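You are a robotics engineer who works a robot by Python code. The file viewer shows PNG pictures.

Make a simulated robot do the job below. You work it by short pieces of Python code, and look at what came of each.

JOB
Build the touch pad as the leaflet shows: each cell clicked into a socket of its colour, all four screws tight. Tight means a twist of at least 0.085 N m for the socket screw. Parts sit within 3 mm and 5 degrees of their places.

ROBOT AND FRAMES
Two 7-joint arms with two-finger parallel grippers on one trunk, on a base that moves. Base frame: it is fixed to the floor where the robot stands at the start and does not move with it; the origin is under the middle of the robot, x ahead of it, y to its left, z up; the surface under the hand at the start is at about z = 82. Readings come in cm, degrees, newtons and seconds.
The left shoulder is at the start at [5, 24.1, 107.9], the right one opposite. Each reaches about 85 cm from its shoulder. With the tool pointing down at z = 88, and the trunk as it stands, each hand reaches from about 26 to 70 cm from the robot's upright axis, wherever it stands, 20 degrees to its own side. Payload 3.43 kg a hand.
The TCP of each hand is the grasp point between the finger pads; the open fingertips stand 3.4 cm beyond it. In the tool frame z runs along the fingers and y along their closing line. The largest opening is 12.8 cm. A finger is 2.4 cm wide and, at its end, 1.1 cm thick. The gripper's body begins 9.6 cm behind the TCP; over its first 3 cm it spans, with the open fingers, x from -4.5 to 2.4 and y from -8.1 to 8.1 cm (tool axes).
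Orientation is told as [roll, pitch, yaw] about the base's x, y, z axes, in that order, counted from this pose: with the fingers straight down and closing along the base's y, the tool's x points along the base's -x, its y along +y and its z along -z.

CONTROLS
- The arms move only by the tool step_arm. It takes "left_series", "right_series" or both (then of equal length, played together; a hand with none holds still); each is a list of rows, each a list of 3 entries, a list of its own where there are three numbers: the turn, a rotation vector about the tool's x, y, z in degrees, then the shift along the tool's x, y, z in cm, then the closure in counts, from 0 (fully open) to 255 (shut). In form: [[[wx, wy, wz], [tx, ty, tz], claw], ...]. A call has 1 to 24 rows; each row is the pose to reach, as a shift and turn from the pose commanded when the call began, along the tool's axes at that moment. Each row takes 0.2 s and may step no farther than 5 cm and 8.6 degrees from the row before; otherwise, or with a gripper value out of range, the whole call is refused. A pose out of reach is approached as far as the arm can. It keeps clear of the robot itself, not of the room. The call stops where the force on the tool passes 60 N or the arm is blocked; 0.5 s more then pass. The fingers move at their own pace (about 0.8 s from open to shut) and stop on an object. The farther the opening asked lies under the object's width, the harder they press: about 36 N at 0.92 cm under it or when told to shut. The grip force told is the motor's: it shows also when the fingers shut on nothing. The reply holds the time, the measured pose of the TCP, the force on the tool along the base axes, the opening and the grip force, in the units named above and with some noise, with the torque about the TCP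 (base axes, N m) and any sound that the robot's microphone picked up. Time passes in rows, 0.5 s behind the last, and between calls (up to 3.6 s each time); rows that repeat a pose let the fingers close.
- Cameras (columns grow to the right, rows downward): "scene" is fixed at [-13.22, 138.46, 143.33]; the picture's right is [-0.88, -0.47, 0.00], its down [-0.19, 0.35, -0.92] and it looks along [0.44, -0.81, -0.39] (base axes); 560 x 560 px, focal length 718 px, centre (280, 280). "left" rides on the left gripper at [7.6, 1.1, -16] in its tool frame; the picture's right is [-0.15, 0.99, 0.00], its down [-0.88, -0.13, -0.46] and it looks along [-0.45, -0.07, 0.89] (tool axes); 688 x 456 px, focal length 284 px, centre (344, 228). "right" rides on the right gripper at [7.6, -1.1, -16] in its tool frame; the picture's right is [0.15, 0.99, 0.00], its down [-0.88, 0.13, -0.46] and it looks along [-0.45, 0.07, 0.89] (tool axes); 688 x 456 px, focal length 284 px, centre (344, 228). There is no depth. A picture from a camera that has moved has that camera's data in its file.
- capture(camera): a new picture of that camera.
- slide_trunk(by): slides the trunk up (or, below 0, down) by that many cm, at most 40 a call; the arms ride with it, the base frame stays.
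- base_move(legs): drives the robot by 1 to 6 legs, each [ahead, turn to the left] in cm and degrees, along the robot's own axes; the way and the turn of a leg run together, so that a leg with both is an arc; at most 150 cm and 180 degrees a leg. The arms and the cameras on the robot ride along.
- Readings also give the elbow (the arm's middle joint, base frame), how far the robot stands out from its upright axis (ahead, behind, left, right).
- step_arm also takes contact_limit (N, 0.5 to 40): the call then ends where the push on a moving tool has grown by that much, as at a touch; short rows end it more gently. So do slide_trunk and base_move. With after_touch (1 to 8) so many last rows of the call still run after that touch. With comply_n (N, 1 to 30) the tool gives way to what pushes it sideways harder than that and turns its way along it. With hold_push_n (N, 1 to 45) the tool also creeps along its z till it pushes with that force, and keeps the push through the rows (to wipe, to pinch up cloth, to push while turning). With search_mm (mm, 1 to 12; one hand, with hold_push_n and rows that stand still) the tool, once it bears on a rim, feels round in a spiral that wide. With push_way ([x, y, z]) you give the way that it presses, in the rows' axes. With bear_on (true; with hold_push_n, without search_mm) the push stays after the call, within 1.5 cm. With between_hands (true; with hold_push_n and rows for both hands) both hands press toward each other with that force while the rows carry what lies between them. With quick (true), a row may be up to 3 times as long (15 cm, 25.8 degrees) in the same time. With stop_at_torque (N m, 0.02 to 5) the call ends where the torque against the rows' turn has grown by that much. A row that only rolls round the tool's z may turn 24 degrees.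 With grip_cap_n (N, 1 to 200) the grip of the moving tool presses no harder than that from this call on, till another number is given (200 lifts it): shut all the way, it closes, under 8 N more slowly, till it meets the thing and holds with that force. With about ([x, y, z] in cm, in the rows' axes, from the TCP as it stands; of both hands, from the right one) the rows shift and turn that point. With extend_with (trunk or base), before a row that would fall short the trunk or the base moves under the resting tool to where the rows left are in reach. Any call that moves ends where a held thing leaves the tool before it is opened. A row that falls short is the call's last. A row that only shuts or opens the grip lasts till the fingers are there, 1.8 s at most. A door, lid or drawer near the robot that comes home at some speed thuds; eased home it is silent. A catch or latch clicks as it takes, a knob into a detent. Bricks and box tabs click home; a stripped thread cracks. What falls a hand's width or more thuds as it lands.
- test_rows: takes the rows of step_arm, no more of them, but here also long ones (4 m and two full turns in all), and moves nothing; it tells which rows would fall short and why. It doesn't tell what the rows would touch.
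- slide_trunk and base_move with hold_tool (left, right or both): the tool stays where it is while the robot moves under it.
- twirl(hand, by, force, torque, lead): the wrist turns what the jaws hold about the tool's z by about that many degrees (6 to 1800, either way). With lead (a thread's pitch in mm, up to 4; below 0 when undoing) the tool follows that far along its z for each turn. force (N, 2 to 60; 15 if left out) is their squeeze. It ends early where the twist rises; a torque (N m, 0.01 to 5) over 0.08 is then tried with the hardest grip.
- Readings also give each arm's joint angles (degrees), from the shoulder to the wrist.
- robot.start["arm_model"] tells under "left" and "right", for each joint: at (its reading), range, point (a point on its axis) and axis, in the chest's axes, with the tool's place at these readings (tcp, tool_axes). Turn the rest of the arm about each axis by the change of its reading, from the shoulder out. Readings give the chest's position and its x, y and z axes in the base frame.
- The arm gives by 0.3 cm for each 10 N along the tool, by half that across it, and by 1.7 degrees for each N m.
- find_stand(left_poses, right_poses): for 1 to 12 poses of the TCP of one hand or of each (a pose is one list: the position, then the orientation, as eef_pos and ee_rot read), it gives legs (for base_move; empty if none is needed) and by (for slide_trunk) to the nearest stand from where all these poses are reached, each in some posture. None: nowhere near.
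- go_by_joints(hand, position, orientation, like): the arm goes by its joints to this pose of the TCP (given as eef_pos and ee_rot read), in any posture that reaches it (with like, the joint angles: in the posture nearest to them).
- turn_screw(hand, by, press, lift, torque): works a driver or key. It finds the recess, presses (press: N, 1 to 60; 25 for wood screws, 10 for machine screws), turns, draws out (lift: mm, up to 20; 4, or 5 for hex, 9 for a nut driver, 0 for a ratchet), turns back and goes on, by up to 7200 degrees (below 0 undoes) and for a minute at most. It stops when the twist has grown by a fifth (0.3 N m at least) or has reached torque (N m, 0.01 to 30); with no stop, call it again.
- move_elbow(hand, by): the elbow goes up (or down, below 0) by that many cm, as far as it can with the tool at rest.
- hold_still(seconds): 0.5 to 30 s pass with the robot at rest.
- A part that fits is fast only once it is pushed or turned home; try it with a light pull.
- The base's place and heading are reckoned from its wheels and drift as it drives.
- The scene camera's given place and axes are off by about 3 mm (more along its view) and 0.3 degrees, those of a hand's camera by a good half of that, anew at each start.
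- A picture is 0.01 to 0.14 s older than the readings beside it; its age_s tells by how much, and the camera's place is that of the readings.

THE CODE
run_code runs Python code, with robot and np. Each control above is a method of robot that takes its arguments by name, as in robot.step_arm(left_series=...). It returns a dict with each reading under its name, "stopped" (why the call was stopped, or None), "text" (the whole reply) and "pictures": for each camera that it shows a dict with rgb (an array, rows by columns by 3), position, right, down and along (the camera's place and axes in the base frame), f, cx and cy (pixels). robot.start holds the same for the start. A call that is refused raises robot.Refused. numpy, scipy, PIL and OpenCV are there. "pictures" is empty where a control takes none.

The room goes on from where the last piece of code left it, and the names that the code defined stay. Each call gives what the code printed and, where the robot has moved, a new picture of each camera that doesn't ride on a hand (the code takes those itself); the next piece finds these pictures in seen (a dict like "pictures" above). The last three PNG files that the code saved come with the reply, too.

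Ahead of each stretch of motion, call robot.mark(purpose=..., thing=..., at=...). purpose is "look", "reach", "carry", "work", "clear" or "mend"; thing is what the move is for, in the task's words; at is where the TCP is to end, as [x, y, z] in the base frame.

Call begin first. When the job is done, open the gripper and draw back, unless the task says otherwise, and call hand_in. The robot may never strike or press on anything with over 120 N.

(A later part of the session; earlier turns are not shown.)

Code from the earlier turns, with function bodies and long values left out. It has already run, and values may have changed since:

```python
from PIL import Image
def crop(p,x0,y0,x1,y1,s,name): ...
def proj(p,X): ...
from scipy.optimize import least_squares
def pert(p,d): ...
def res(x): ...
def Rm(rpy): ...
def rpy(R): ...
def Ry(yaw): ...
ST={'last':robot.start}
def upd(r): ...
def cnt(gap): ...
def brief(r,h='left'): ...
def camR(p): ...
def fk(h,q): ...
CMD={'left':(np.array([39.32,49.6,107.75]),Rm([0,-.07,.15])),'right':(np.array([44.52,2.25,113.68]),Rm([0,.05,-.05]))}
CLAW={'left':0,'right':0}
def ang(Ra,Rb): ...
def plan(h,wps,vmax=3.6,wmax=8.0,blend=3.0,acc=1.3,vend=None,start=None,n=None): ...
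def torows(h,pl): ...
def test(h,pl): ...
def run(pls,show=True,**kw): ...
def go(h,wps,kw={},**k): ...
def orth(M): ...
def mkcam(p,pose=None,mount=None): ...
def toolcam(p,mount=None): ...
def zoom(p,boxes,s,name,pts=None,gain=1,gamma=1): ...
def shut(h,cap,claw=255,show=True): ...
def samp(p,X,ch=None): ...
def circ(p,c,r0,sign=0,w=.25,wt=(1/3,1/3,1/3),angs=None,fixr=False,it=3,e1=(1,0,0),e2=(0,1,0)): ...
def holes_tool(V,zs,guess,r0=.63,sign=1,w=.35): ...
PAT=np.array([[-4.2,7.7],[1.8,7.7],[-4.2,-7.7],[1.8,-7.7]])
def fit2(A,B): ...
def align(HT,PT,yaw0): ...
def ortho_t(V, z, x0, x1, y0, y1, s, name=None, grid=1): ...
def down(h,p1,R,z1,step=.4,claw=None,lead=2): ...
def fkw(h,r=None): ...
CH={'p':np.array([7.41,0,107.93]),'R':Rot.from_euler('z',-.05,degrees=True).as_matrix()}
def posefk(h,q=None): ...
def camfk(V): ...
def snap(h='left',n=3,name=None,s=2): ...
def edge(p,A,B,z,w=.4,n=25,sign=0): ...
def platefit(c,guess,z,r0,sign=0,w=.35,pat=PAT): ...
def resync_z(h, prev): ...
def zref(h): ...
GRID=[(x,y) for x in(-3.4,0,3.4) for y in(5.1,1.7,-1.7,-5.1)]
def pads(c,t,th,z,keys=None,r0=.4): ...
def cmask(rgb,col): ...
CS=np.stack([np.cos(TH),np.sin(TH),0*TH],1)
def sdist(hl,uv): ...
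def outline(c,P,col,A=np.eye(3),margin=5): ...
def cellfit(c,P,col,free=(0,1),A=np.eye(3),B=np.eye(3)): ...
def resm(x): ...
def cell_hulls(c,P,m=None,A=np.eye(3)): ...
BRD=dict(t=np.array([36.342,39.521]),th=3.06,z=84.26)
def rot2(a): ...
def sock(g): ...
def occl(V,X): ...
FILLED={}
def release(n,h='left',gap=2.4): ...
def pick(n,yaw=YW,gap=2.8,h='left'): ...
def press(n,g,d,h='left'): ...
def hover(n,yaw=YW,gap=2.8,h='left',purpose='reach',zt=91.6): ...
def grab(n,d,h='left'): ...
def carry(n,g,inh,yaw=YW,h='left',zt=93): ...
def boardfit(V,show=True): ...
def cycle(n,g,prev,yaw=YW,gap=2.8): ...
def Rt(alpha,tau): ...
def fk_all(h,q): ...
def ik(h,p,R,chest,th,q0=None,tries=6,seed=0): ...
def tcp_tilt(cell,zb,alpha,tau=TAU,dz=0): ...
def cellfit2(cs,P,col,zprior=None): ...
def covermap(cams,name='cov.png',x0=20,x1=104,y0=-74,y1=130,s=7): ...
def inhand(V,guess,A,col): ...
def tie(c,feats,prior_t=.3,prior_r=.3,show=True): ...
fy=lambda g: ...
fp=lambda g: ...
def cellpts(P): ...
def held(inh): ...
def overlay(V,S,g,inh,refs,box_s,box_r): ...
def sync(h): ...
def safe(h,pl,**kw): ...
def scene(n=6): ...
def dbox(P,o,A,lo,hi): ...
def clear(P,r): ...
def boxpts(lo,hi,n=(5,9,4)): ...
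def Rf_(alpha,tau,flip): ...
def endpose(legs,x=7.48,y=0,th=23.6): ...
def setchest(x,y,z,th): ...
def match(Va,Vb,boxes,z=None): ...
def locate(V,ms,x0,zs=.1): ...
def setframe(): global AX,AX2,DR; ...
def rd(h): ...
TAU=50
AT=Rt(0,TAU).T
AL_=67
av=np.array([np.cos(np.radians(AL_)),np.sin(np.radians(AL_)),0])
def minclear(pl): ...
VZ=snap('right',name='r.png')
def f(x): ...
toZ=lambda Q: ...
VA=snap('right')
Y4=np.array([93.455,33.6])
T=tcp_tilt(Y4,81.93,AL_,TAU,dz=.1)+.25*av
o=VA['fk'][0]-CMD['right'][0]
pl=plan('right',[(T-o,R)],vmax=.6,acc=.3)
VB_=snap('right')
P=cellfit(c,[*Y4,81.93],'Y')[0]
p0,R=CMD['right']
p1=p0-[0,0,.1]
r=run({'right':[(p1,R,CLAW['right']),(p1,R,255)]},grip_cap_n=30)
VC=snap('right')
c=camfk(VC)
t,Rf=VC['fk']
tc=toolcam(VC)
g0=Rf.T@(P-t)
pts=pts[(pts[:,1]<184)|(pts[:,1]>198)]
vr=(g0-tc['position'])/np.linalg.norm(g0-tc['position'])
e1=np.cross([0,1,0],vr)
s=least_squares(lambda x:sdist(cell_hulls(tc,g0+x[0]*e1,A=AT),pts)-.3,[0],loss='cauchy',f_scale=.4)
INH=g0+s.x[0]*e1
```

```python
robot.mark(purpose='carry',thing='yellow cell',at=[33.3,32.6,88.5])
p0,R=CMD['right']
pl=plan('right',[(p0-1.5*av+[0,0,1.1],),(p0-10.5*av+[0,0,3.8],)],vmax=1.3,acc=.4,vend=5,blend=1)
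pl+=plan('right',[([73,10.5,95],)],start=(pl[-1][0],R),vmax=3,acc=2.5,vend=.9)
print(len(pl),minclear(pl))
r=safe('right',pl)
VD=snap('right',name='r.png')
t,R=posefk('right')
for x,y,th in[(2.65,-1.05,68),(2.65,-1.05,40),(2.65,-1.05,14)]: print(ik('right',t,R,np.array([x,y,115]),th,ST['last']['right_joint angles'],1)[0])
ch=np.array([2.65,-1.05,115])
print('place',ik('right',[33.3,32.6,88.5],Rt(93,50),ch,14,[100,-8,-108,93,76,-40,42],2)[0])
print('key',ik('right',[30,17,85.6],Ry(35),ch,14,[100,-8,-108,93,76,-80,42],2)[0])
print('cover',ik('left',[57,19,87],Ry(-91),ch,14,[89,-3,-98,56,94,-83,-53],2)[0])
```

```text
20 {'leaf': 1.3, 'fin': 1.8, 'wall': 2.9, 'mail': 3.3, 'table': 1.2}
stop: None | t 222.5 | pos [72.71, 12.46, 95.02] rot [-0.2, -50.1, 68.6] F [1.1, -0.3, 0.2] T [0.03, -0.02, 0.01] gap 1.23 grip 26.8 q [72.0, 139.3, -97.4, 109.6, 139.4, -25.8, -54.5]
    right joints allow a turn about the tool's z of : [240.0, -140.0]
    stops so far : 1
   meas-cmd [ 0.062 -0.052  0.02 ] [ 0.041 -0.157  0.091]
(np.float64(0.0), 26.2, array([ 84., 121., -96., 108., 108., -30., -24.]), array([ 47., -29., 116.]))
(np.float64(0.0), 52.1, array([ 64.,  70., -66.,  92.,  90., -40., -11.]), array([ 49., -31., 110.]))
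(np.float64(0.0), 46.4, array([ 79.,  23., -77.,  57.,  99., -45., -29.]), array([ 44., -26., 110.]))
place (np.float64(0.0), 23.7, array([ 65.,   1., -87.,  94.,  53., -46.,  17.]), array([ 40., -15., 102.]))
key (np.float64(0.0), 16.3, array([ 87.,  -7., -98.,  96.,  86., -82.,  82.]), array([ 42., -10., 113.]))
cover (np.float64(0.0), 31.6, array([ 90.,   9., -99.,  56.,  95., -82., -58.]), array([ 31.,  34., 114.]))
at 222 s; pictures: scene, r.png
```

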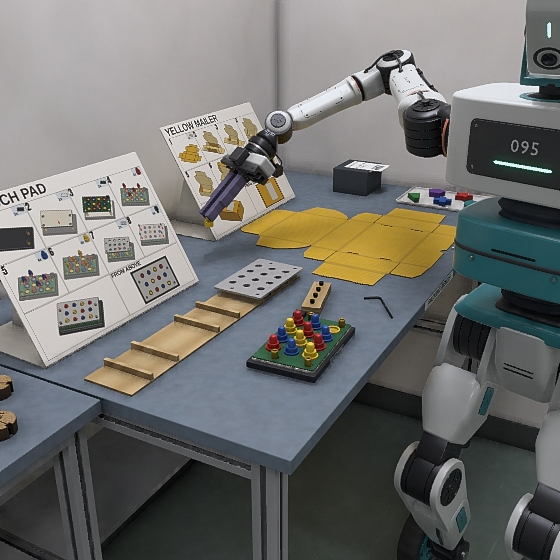

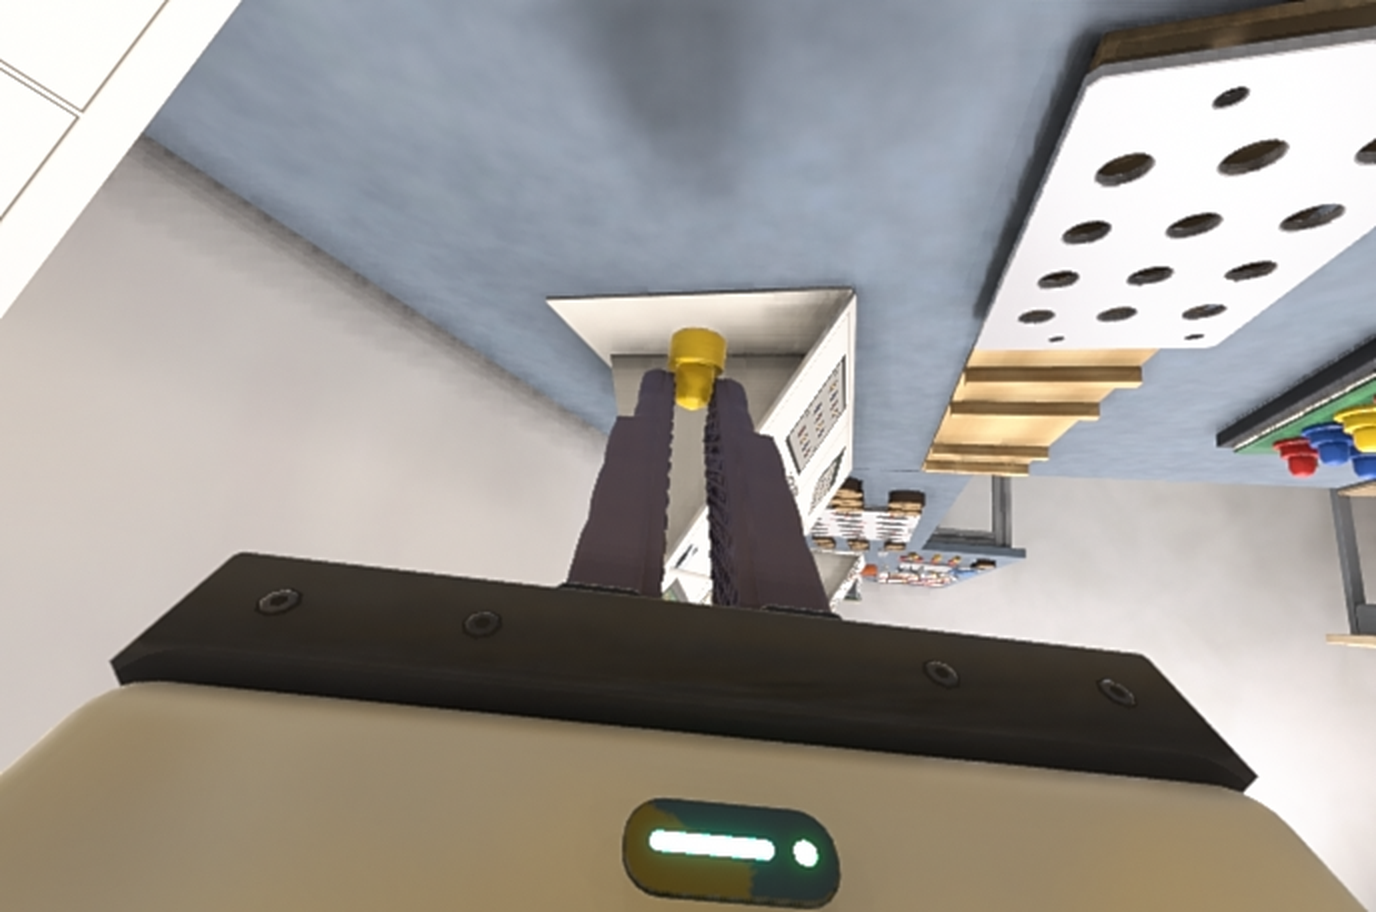

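```python
robot.mark(purpose='carry',thing='yellow cell',at=[33.3,32.6,88.5])
r=upd(robot.base_move(legs=[[-4,-8],[0,-54]],hold_tool='right')); print(r['text'])
VE=snap('right',name='r.png'); VF2=snap('left',name='v.png')
```

```text
clock: 232.3
left_eef_pos: [34.62, 44.07, 96.96]
left_ee_rot: [-0.2, 0.1, -96.2]
left_force: [-0.3, -0.4, 0.3]
left_ft_torque: [-0.02, -0.01, 0.02]
left_finger_gap: 2.44
left_grip_force: 0.1
left_joint angles: [71.0, 68.5, -56.3, 108.1, 88.3, -107.4, -72.0]
left_elbow: [7.82, 53.7, 111.79]
right_eef_pos: [73.12, 9.76, 95.06]
right_ee_rot: [0.3, -49.8, 66.0]
right_force: [-0.2, -0.4, -0.4]
right_ft_torque: [0.01, 0.02, 0.0]
right_finger_gap: 1.23
right_grip_force: 27.0
right_joint angles: [67.3, 17.0, -48.8, 56.2, 75.7, -58.9, -30.4]
right_elbow: [42.28, -24.41, 104.28]
trunk travel left (down, up): [-32.0, 8.1]
robot x, y, heading: [2.65, -0.84, 13.0]
stands out: [74.6, 28.0, 59.2, 39.1]
chest position: [2.55, -1.1, 114.91]
chest axes: [[0.9735, 0.2287, -0.0001], [-0.2287, 0.9735, -0.0001], [0.0, 0.0001, 1.0]]
stops so far: 1
at 232 s; pictures: scene, r.png, v.png
```

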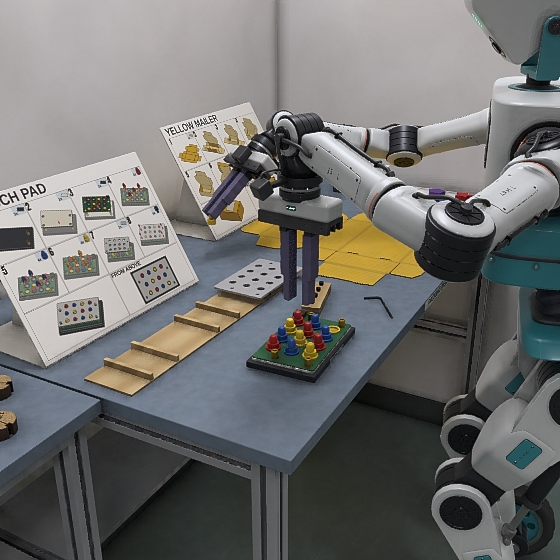

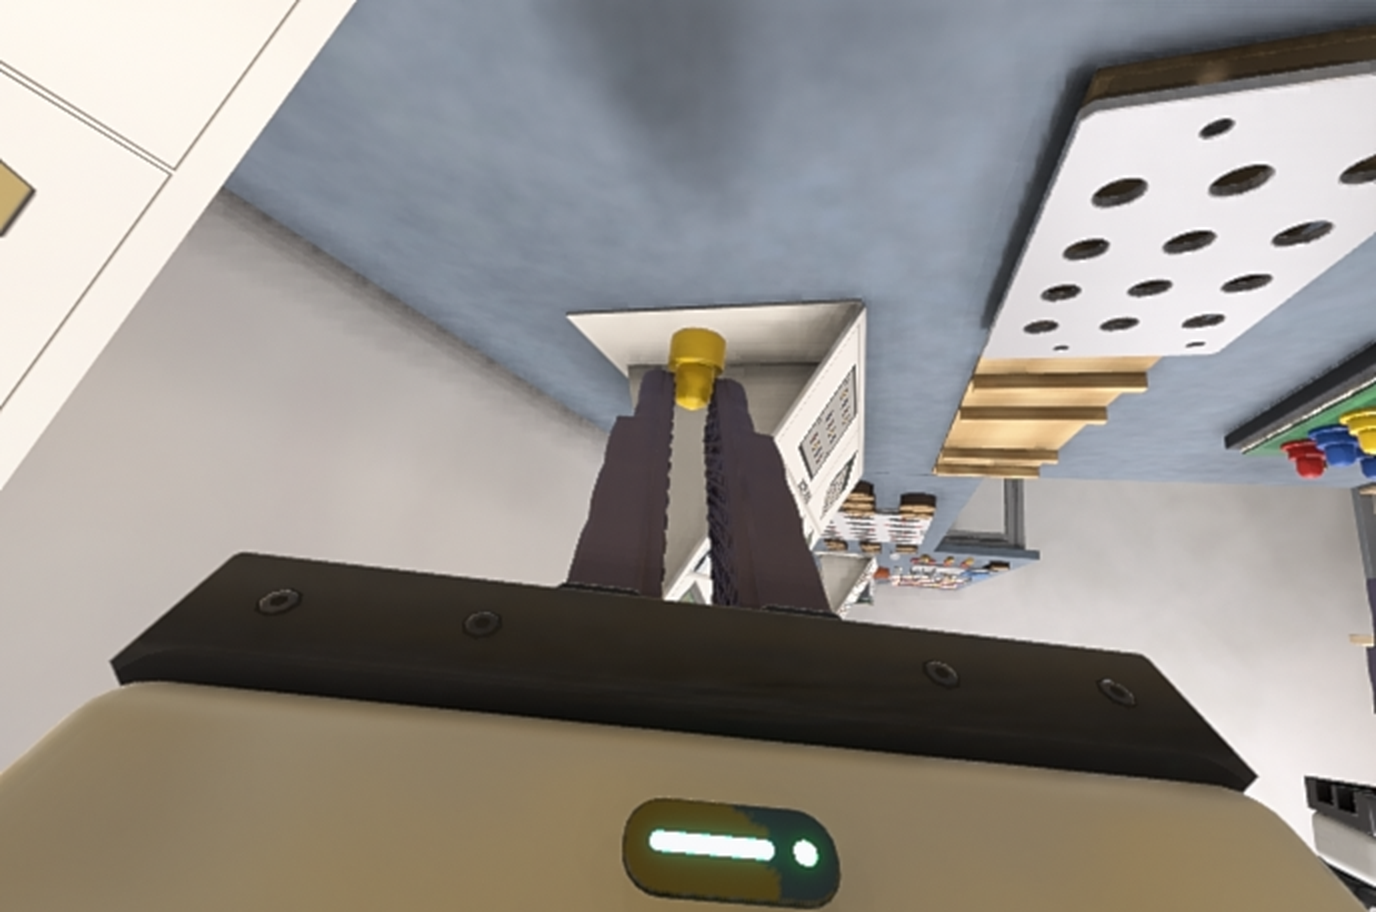

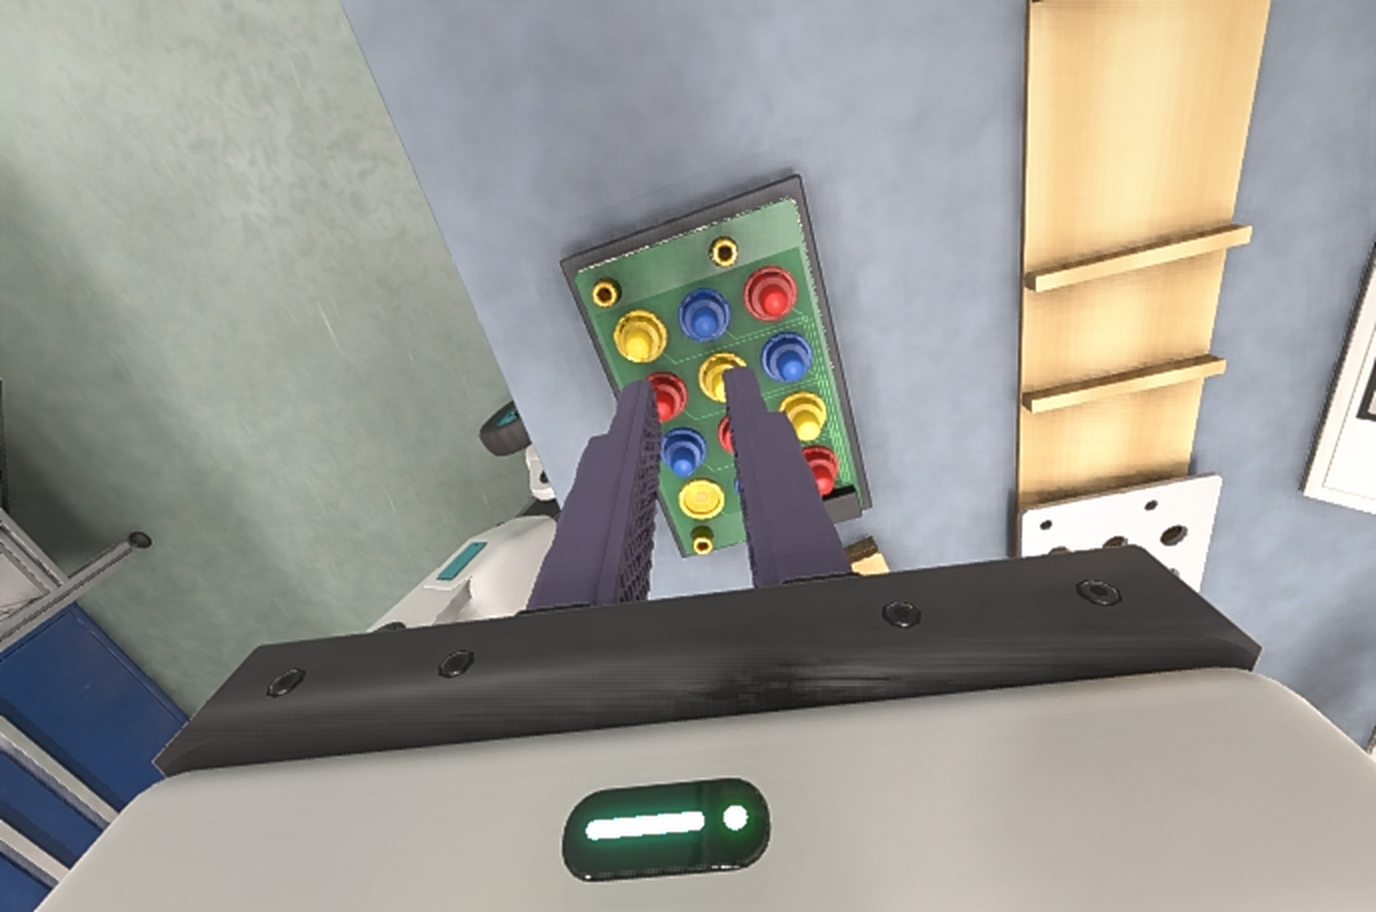

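```python
COV=dict(t=np.array([56.88,19.10]),th=-1.59,z=84.1)
cov=lambda g:np.array([*(COV['t']+rot2(COV['th'])@np.array(g)),COV['z']])
POST=dict(t=np.array([36.33,39.58]),th=3.1,z=85.38)
post=lambda g:np.array([*(POST['t']+rot2(POST['th'])@np.array(g)),POST['z']])
ms=[(post((-4.2,7.7)),(605/2,294/2)),(post((1.8,7.7)),(723/2,252/2)),(post((-4.2,-7.7)),(702/2,545/2)),(cov((-4.2,7.7)),(1046/2,525/2)),(cov((1.8,7.7)),(1151/2,505/2)),(cov((3.4,5.1)),(1175/2,535/2))]
XC=locate(VF2,ms,np.array([2.6,-1,114.93,13.2])); c=camfk(VF2)
ms2=[(X,proj(c,circ(c,X,r0,1,.22,wt=(.5,.5,0))[0])) for (X,_),r0 in zip(ms,(.36,.36,.36,.3,.3,.75))]
XC=locate(VF2,ms2,XC); setframe()
VE['fk']=posefk('right',VE['q']); c=camfk(VE); print([np.round(proj(c,cov(g))*2) for g in[(1.8,-7.7),(3.4,-5.1),(0,-5.1),(3.4,5.1)]],proj(c,np.array([88.33,22.85,82.28]))*2)
for h in CMD: sync(h); print(h,CMD[h][0],rpy(CMD[h][1]),posefk(h)[0]-rd(h)[0])
x=boardfit(VF2)
```

```text
[  2.739  -1.191 114.815  12.79 ] 1.27271918889727
[  2.707  -1.125 114.789  12.741] 0.36500195190421897
[array([1220.,  128.]), array([1121.,  193.]), array([1243.,  181.]), array([1040.,  327.])] [563.85  316.076]
left [35.14  43.754 96.916] [ -0.186   0.064 -96.628] [-0.029 -0.043 -0.088]
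right [73.339  9.155 94.948] [  0.295 -49.798  65.541] [-0.053  0.022 -0.224]
board 2 0 [36.315 39.58   3.069 -0.052] res 0.10945353104187205
at 232 s; pictures: none, as the robot has not moved
```

```python
CH['p'][2]=114.88; VF2['fk']=posefk('left',VF2['q'])
R=Rt(93.06,TAU); g=(-3.4,-5.1); BRD['t']=np.array([36.33,39.55])
T=np.array([*sock(g),83.96+1.1])-R@INH; print(T)
robot.mark(purpose='carry',thing='yellow cell',at=[round(float(v),1) for v in T-[0,0,1]])
pl=plan('right',[(T+[0,0,3.5],R),(T,)],vmax=3.6,blend=2,vend=.4)
r=safe('right',pl)
VG2=snap('right'); VH2=snap('left'); S=scene()
crop(VG2,230,40,480,260,4,'r.png'); crop(VH2,290,190,410,300,8,'v.png'); crop(S,295,295,360,360,14,'s.png')
t,Rf=VG2['fk']; print(t-CMD['right'][0],t+Rf@INH-[*sock(g),84.16])
```

```text
[33.299 32.553 89.561]
stop: None | t 236.6 | pos [32.81, 32.88, 89.64] rot [0.0, -50.0, 93.5] F [-0.5, 0.3, -0.9] T [0.01, 0.03, -0.01] gap 1.23 grip 26.9 q [51.9, -3.7, -71.8, 93.5, 47.5, -58.7, 4.2]
    right joints allow a turn about the tool's z of : [100.0, -290.0]
    stops so far : 1
   meas-cmd [-0.049  0.048  0.079] [-0.     0.    -0.039]
[-0.138  0.02   0.094] [-0.141  0.03   0.998]
at 237 s; pictures: scene, r.png, v.png, s.png
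```

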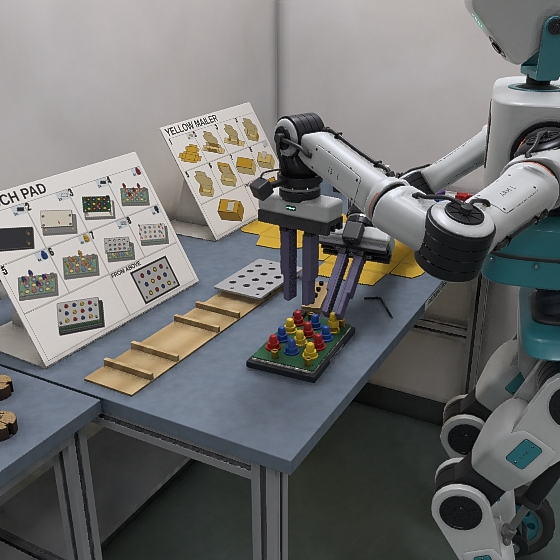

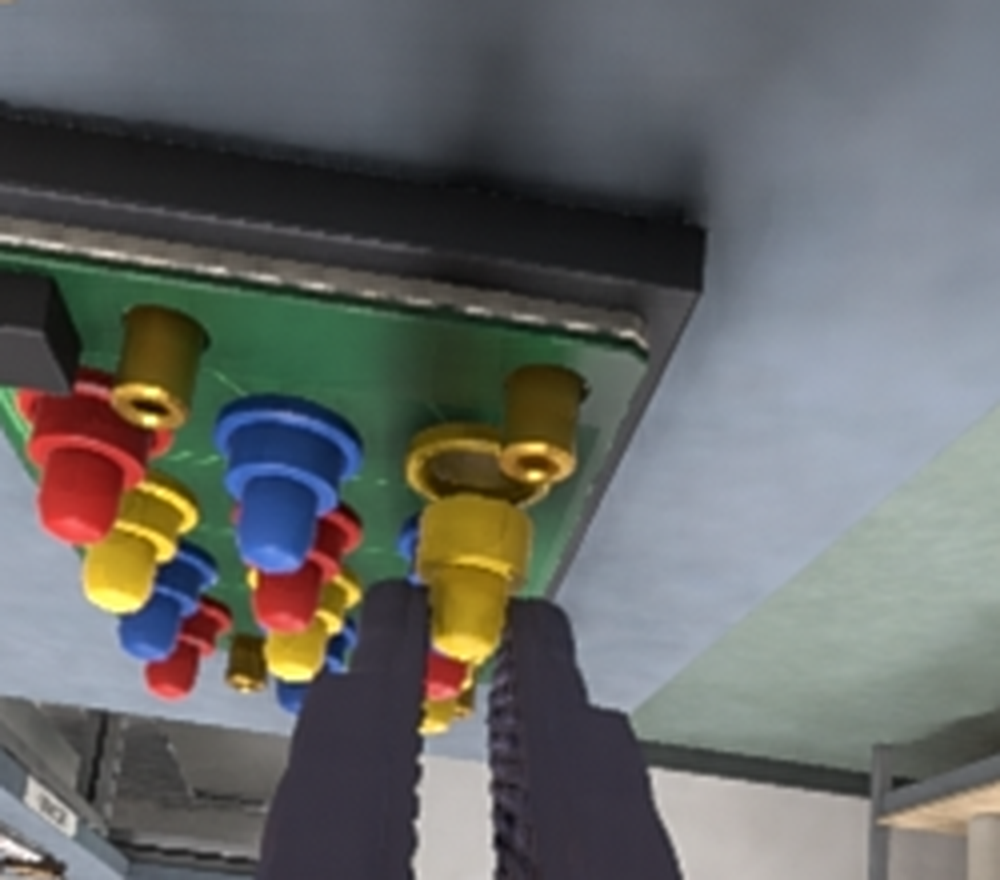

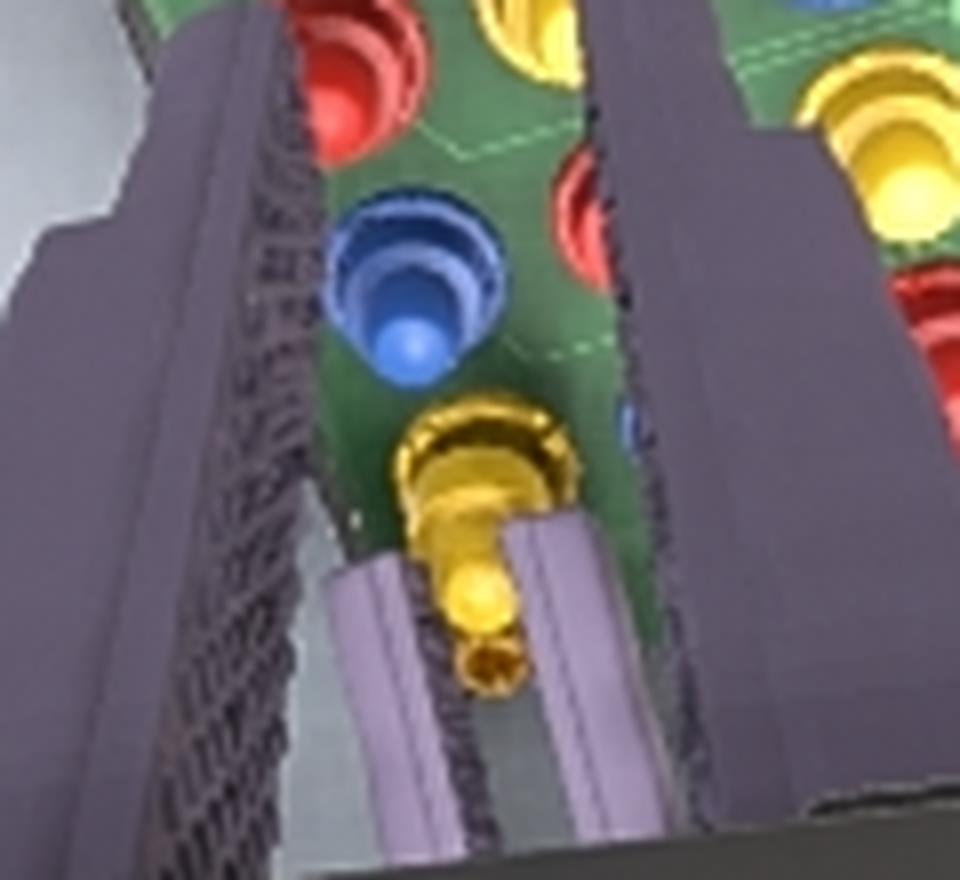

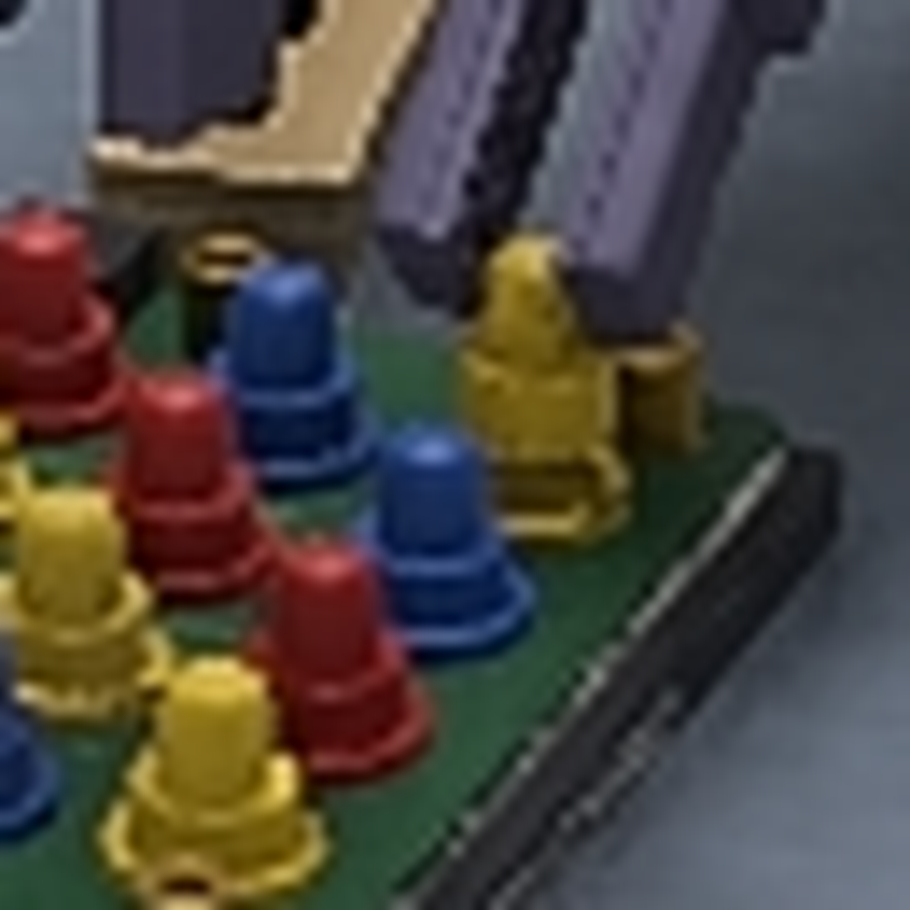

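```python
cr=camfk(VG2); cl_=camfk(VH2); t,Rf=VG2['fk']
Pm=t+Rf@INH; K=np.array([*sock(g),84.16+.39])
o_r=circ(cr,K,1.29,0,.3,angs=np.r_[np.arange(-30,40,4),np.arange(140,215,4)],fixr=True); 
o_l=circ(cl_,K,1.31,0,.25,angs=np.arange(0,181,4),fixr=True); print(o_r,o_l,K)
zoom(cr,[(315,130,385,215)],11,'r.png',proj(cr,np.vstack([CS[::2]*1.31+K,cellpts(Pm),CS[::3]*.55+post((-4.2,-7.7)),cellpts(np.array([*sock((0,-5.1)),83.96]))])))
zoom(cl_,[(320,205,380,285)],12,'v.png',proj(cl_,np.vstack([CS[::2]*1.31+K,cellpts(Pm),cellpts(np.array([*sock((-3.4,-1.7)),83.96]))])))
zoom(S,[(305,300,350,350)],20,'s.png',proj(S,np.vstack([CS[::2]*1.31+K,cellpts(Pm),cellpts(np.array([*sock((-3.4,-1.7)),83.96]))])))
```

```text
(array([33.155, 34.06 , 84.55 ]), 1.29, np.float64(0.03591726932617112)) (array([33.107, 34.327, 84.55 ]), 1.31, np.float64(0.030980068939472583)) [33.207 34.276 84.55 ]
at 237 s; pictures: r.png, v.png, s.png
```

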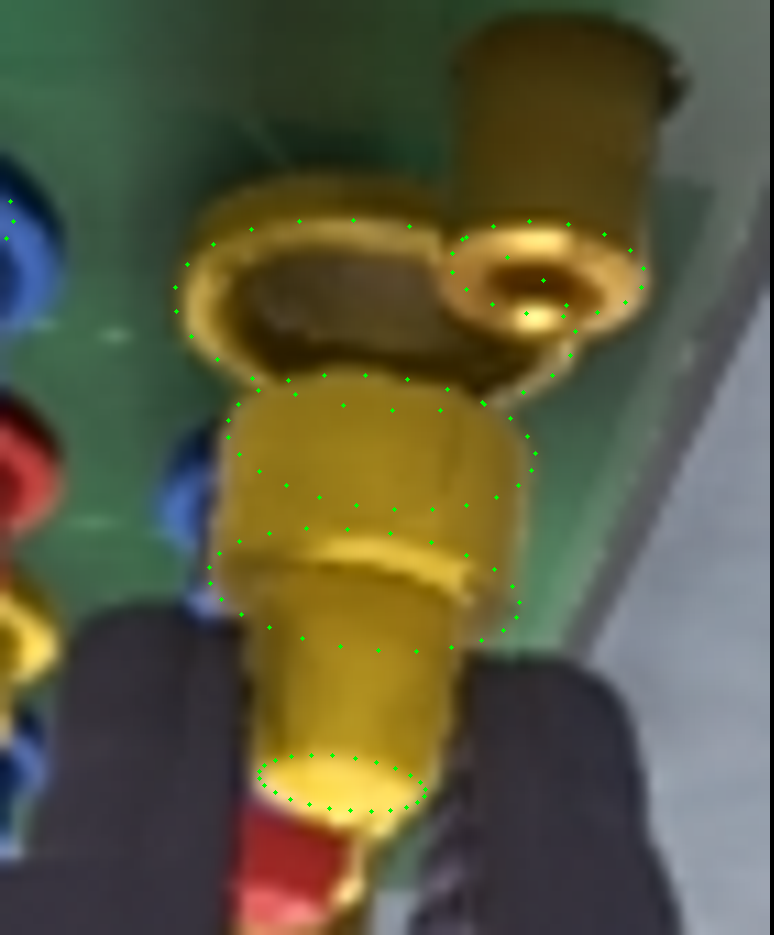

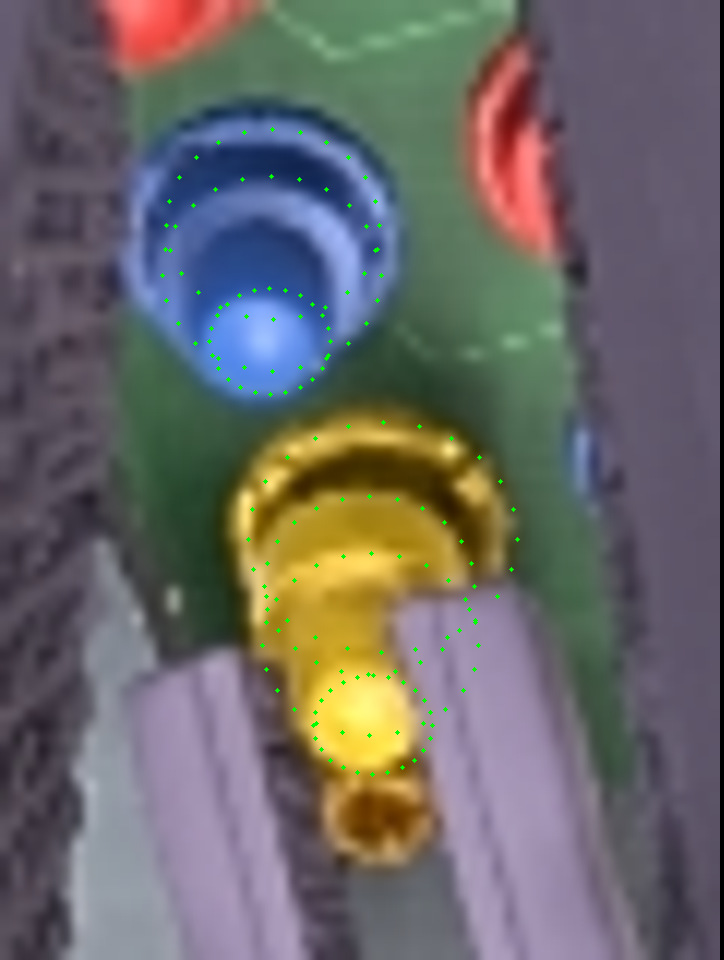

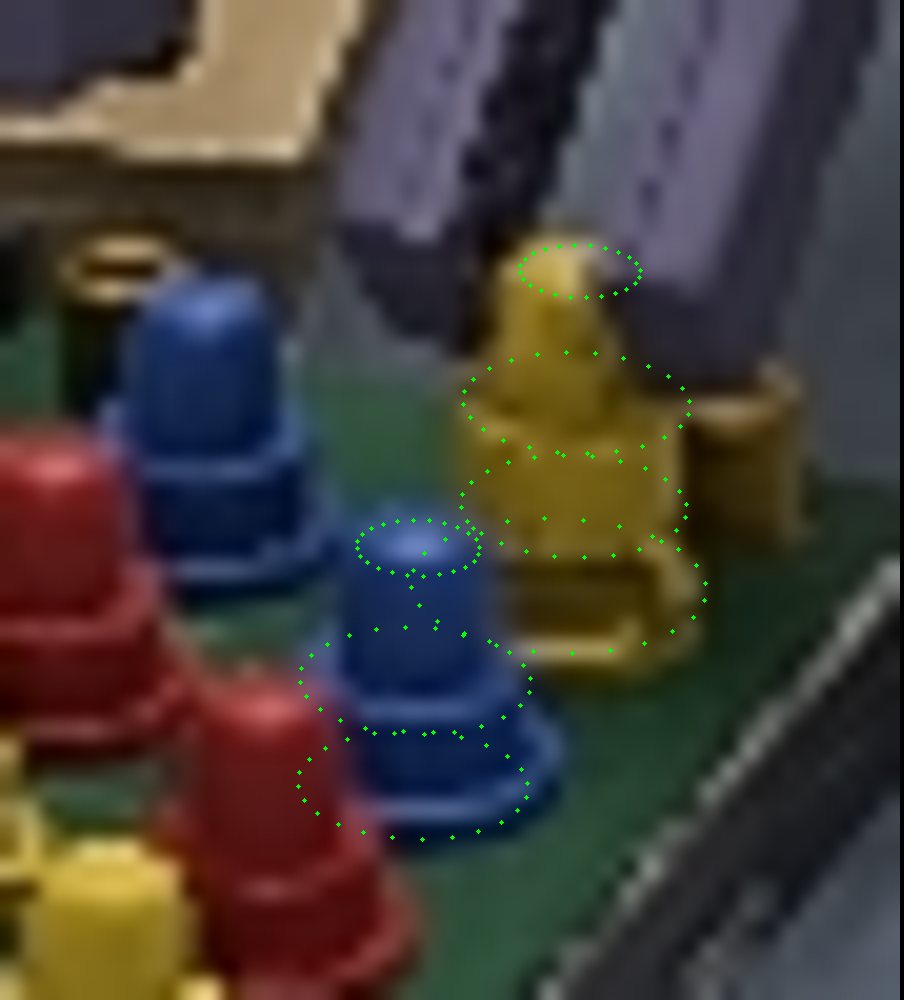

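```python
p0,R=CMD['right']; p1=p0+[.11,-.09,-.15]; pv=zref('right')
robot.mark(purpose='work',thing='yellow cell',at=[round(float(v),1) for v in p1-[0,0,1]])
r=run({'right':down('right',p1,R,p0[2]-1.6,lead=1,step=.2)},contact_limit=17)
if r['stopped']: resync_z('right',pv)
VU=snap('right'); print(VU['fk'][0]-VG2['fk'][0])
if 'snap' in str(r.get('heard')):
    p0,R=CMD['right']; up=.25+r['right_force'][2]*.045
    r=run({'right':[(p0+[0,0,z],R,255) for z in(up*.55,up*.9,up,up,up)]})
    FILLED[g]='Y4'
VV=snap('right'); print(VV['fk'][0]-VU['fk'][0])
Image.fromarray(np.hstack([np.array(Image.fromarray(np.clip(V['rgb'][110:235,270:400]*1.2,0,255).astype(np.uint8)).resize((780,750),Image.BICUBIC)) for V in(VU,VV)])).save('r.png')
```

```text
stop: None | t 238.7 | pos [32.96, 32.83, 88.5] rot [-0.1, -50.5, 93.6] F [-1.3, -2.2, 7.8] T [0.08, 0.09, 0.03] gap 1.23 grip 27.0 q [50.8, -3.2, -72.3, 92.3, 47.4, -56.7, 2.8]
    right joints allow a turn about the tool's z of : [100.0, -290.0]
    heard : snap
    stops so far : 1
   meas-cmd [-0.009  0.087  0.539] [ 0.503 -0.037 -0.016]
[ 0.329  0.024 -1.228]
stop: None | t 239.7 | pos [32.96, 32.85, 88.52] rot [0.0, -50.2, 93.6] F [0.5, 0.7, -0.3] T [0.12, 0.01, 0.01] gap 1.23 grip 27.0 q [51.0, -3.4, -72.3, 92.4, 47.3, -57.3, 3.1]
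    left_mean force : [-0.14, 0.13, 0.01]
    right_mean force : [0.15, 0.15, 0.02]
    right joints allow a turn about the tool's z of : [100.0, -290.0]
    stops so far : 1
   meas-cmd [-0.009  0.107 -0.042] [0.2   0.011 0.061]
[-0.077 -0.015  0.089]
at 240 s; pictures: scene, r.png
```

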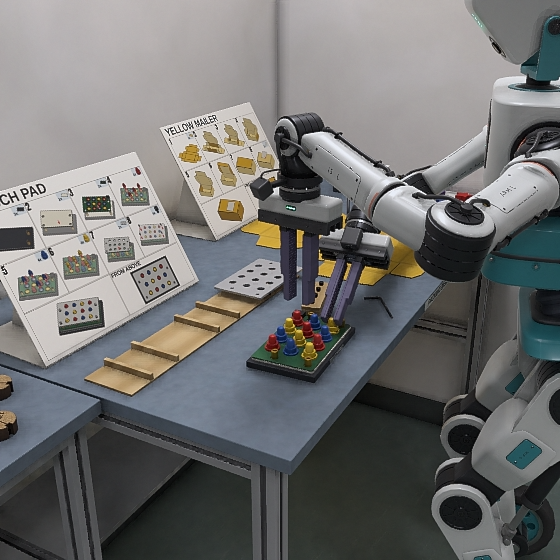

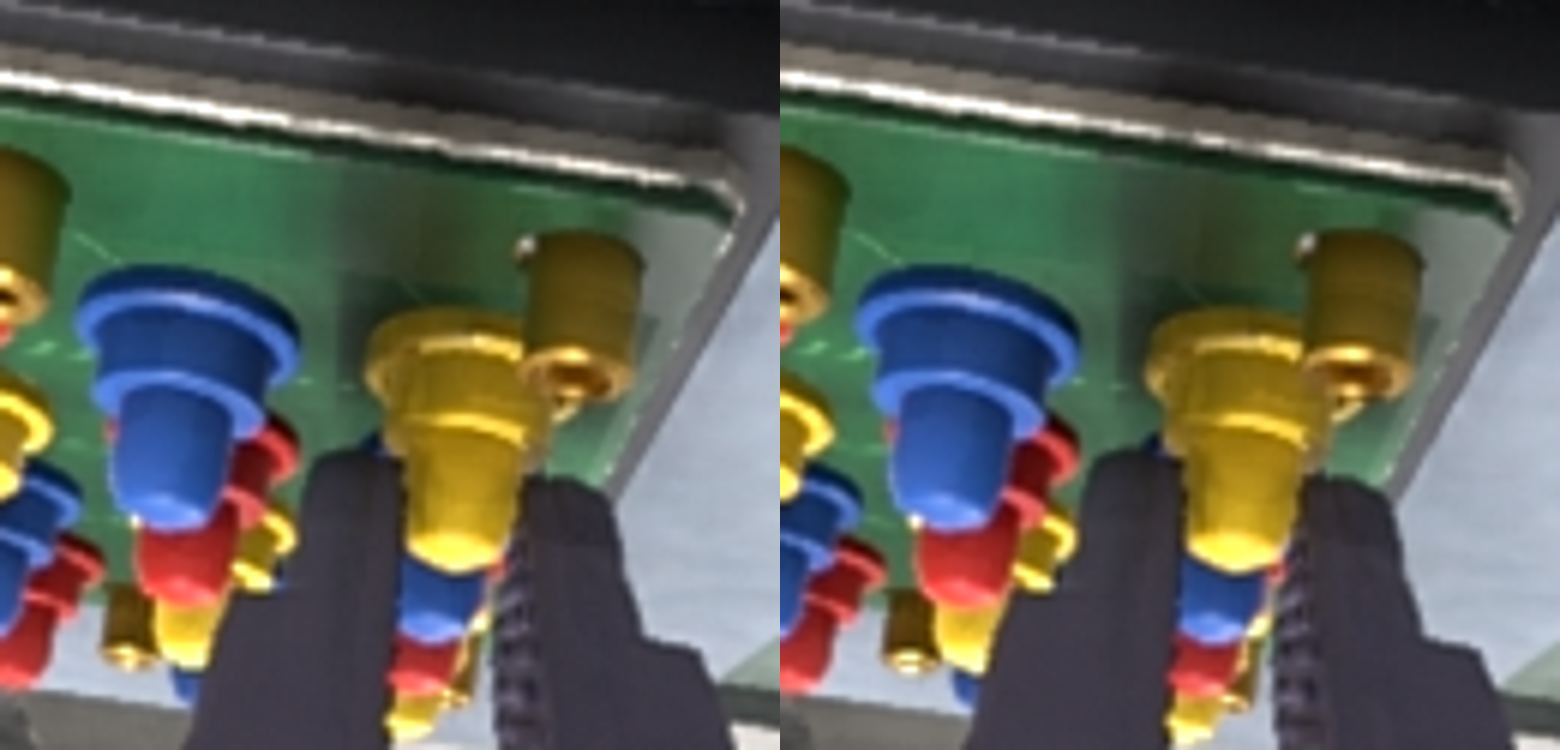

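```python
release('Y4',h='right')
p0,R=CMD['right']
robot.mark(purpose='clear',thing='yellow cell',at=[38,1,97])
r=safe('right',plan('right',[(p0+[0,-1.5,4.5],),([38,1,97],)],vmax=3.6,blend=2.5))
VAll=snap('left'); crop(VAll,250,70,470,290,5,'v1.png')
robot.mark(purpose='reach',thing='cover',at=[56.9,19.1,87])
r=safe('left',plan('left',[([56.9,19.1,94],Ry(-91.6),0),([56.9,19.1,90.5],)],vmax=3.6,blend=2.5,vend=.6),grip_cap_n=200)
VCo=snap('left',name='v.png'); c=camfk(VCo); print(VCo['fk'][0]-CMD['left'][0])
print(platefit(c,[cov(g)[:2] for g in GRID],84.1,.75,1,.35,pat=np.array(GRID))[:4])
print([circ(c,cov(g),.3,1,.15)[:2] for g in PAT],[round(circ(c,cov(g),.75,1,.2)[1],3) for g in GRID])
```

```text
stop: None | t 243.5 | pos [37.78, 1.32, 96.88] rot [-0.1, -50.2, 93.5] F [0.3, 0.9, -0.2] T [-0.02, 0.0, 0.04] gap 2.4 grip 0.1 q [44.7, 56.3, -46.0, 135.3, 87.3, -60.0, -14.3]
    right joints allow a turn about the tool's z of : [180.0, -150.0]
    stops so far : 1
   meas-cmd [-0.044  0.    -0.12 ] [ 0.203 -0.053 -0.116]
stop: None | t 246.6 | pos [56.9, 19.54, 90.64] rot [-0.2, 0.3, -91.4] F [0.0, 0.6, 0.1] T [0.06, 0.02, 0.0] gap 12.82 grip 0.1 q [81.3, 10.6, -74.9, 59.1, 75.6, -97.3, -58.1]
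    left joints allow a turn about the tool's z of : [110.0, -240.0]
    stops so far : 1
   meas-cmd [ 0.328 -0.04   0.14 ] [ 0.306  0.191 -0.279]
[ 0.103 -0.017 -0.2  ]
(array([56.868, 19.134]), np.float64(-1.472563310862662), np.float64(83.93987228661902), np.float64(0.010110614535538964))
[(array([52.903, 26.946, 84.1  ]), np.float64(0.3828322017448357)), (array([58.855, 26.781, 84.1  ]), np.float64(0.38164631880636646)), (array([52.506, 11.679, 84.1  ]), np.float64(0.35905708011619036)), (array([58.472, 11.503, 84.1  ]), np.float64(0.37457839152505074))] [np.float64(0.793), np.float64(0.788), np.float64(0.789), np.float64(0.776), np.float64(0.791), np.float64(0.791), np.float64(0.785), np.float64(0.785), np.float64(0.791), np.float64(0.78), np.float64(0.788), np.float64(0.779)]
at 247 s; pictures: scene, v1.png, v.png
```

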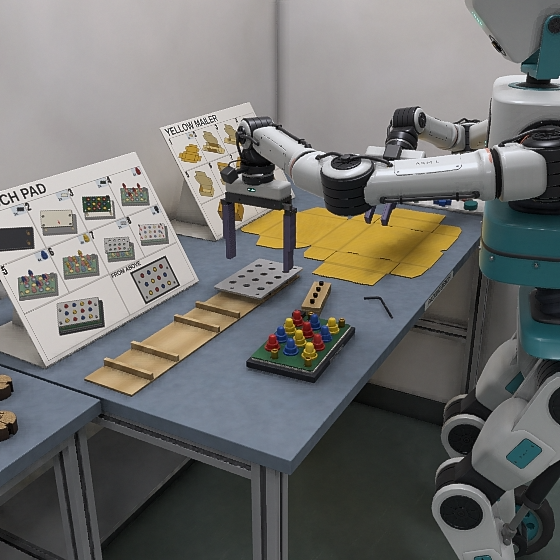

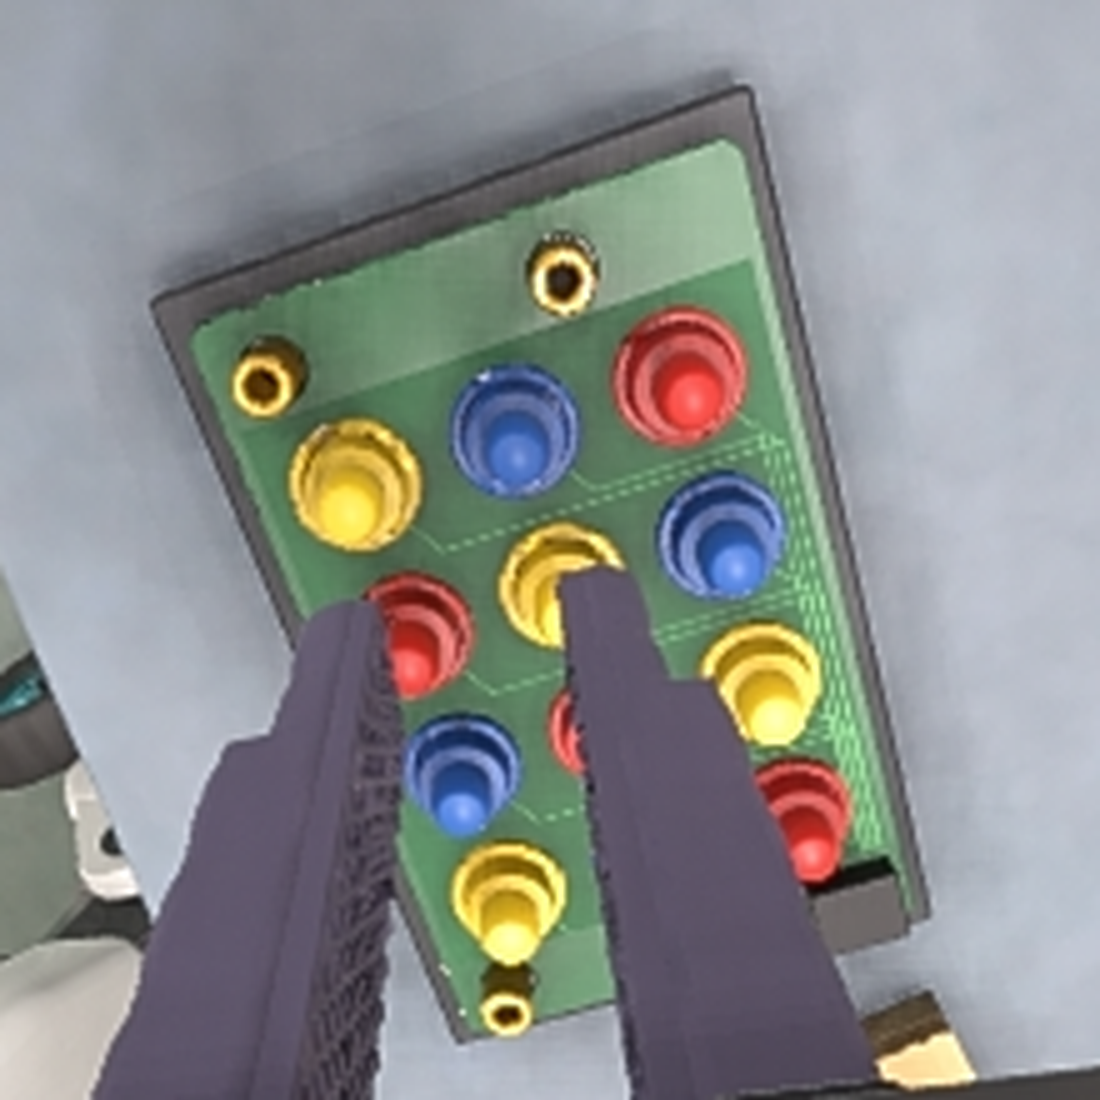

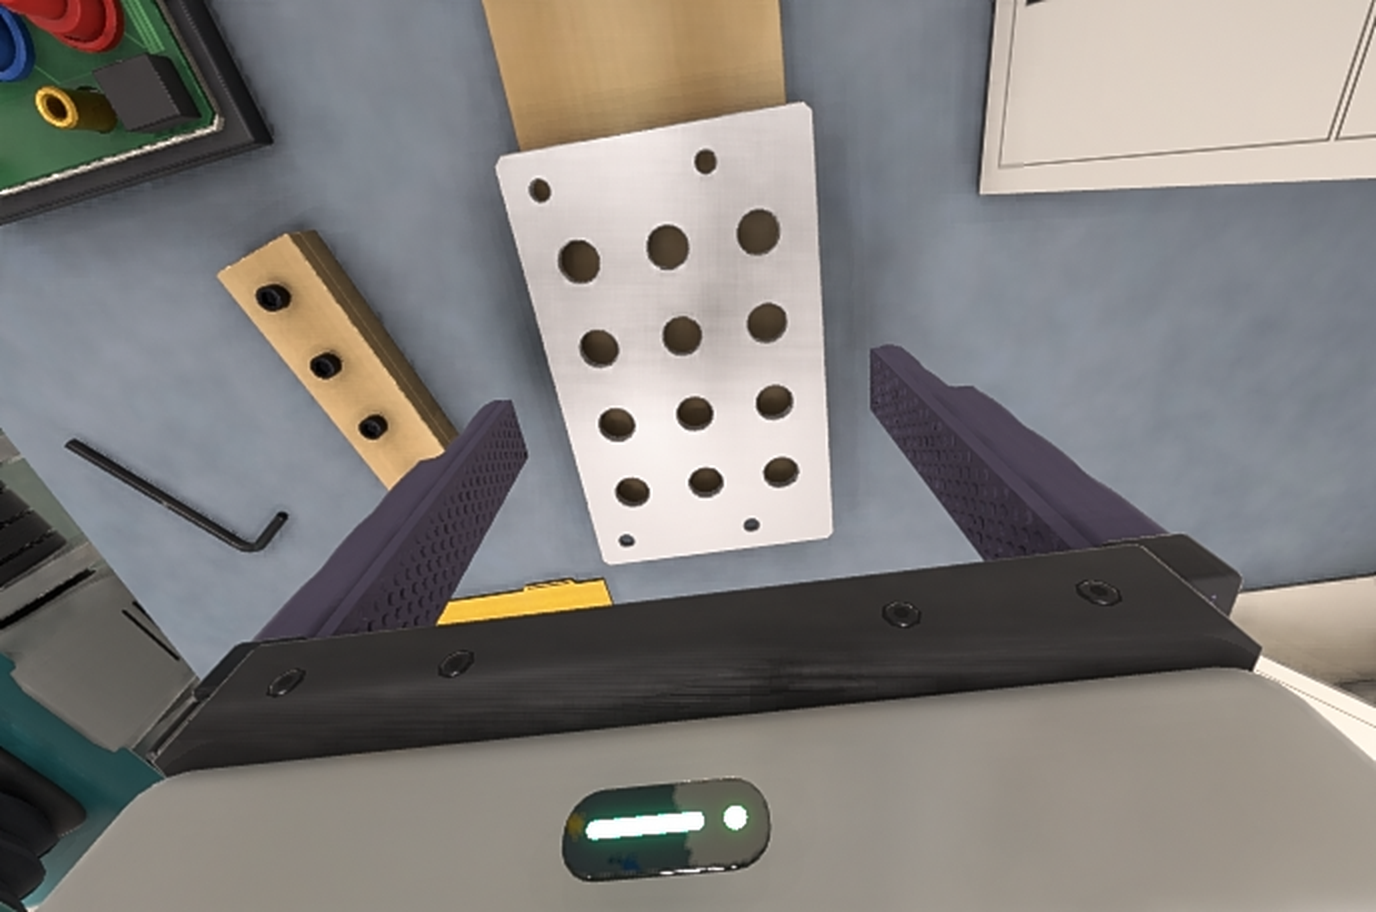

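```python
o=VCo['fk'][0]-CMD['left'][0]; yo=rpy(VCo['fk'][1])[2]-rpy(CMD['left'][1])[2]; print(o,yo)
r=go('left',[(np.array([56.87,19.13,86.7])-o,Ry(-91.47-yo))],vmax=2,vend=.6)
r=shut('left',18)
VCh=snap('left',name='v.png')
GT=np.array([(y,x) for x,y in GRID])
t,th,z,e,HK=platefit(toolcam(VCh),GT,2.76,.78,1,.3,pat=GT); print(t,th,z,e)
HS=np.array([circ(toolcam(VCh),[*(t+rot2(th)@np.array([y,x])),z],.37,1,.15)[0] for x,y in PAT]); print(HS); CT=(t,th,z)
```

```text
[ 0.103 -0.017 -0.2  ] -0.24323872190582563
stop: None | t 247.9 | pos [56.58, 19.65, 86.93] rot [-0.1, 0.2, -90.7] F [0.7, -0.5, -0.7] T [-0.04, 0.02, 0.0] gap 12.82 grip 0.0 q [77.7, 11.0, -75.8, 59.3, 73.6, -94.0, -57.7]
    left joints allow a turn about the tool's z of : [110.0, -250.0]
    stops so far : 1
   meas-cmd [0.142 0.026 0.03 ] [0.202 0.096 0.047]
stop: None | t 249.0 | pos [56.59, 19.64, 86.92] rot [-0.1, 0.2, -90.7] F [0.2, -0.4, -0.7] T [0.09, 0.1, 0.04] gap 11.18 grip 13.9 q [77.7, 11.0, -75.8, 59.3, 73.5, -94.0, -57.8]
    left_mean force : [-0.06, -0.07, 0.32]
    right_mean force : [0.0, -0.19, -0.09]
    left joints allow a turn about the tool's z of : [110.0, -250.0]
    stops so far : 1
   meas-cmd [0.152 0.016 0.02 ] [0.202 0.096 0.047]
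[-0.059 -0.01 ] 0.171467892061125 2.6968274438414674 0.013683198497510762
[[ 7.659 -4.185  2.697]
 [ 7.637  1.809  2.697]
 [-7.734 -4.227  2.697]
 [-7.759  1.754  2.697]]
at 249 s; pictures: scene, v.png
```

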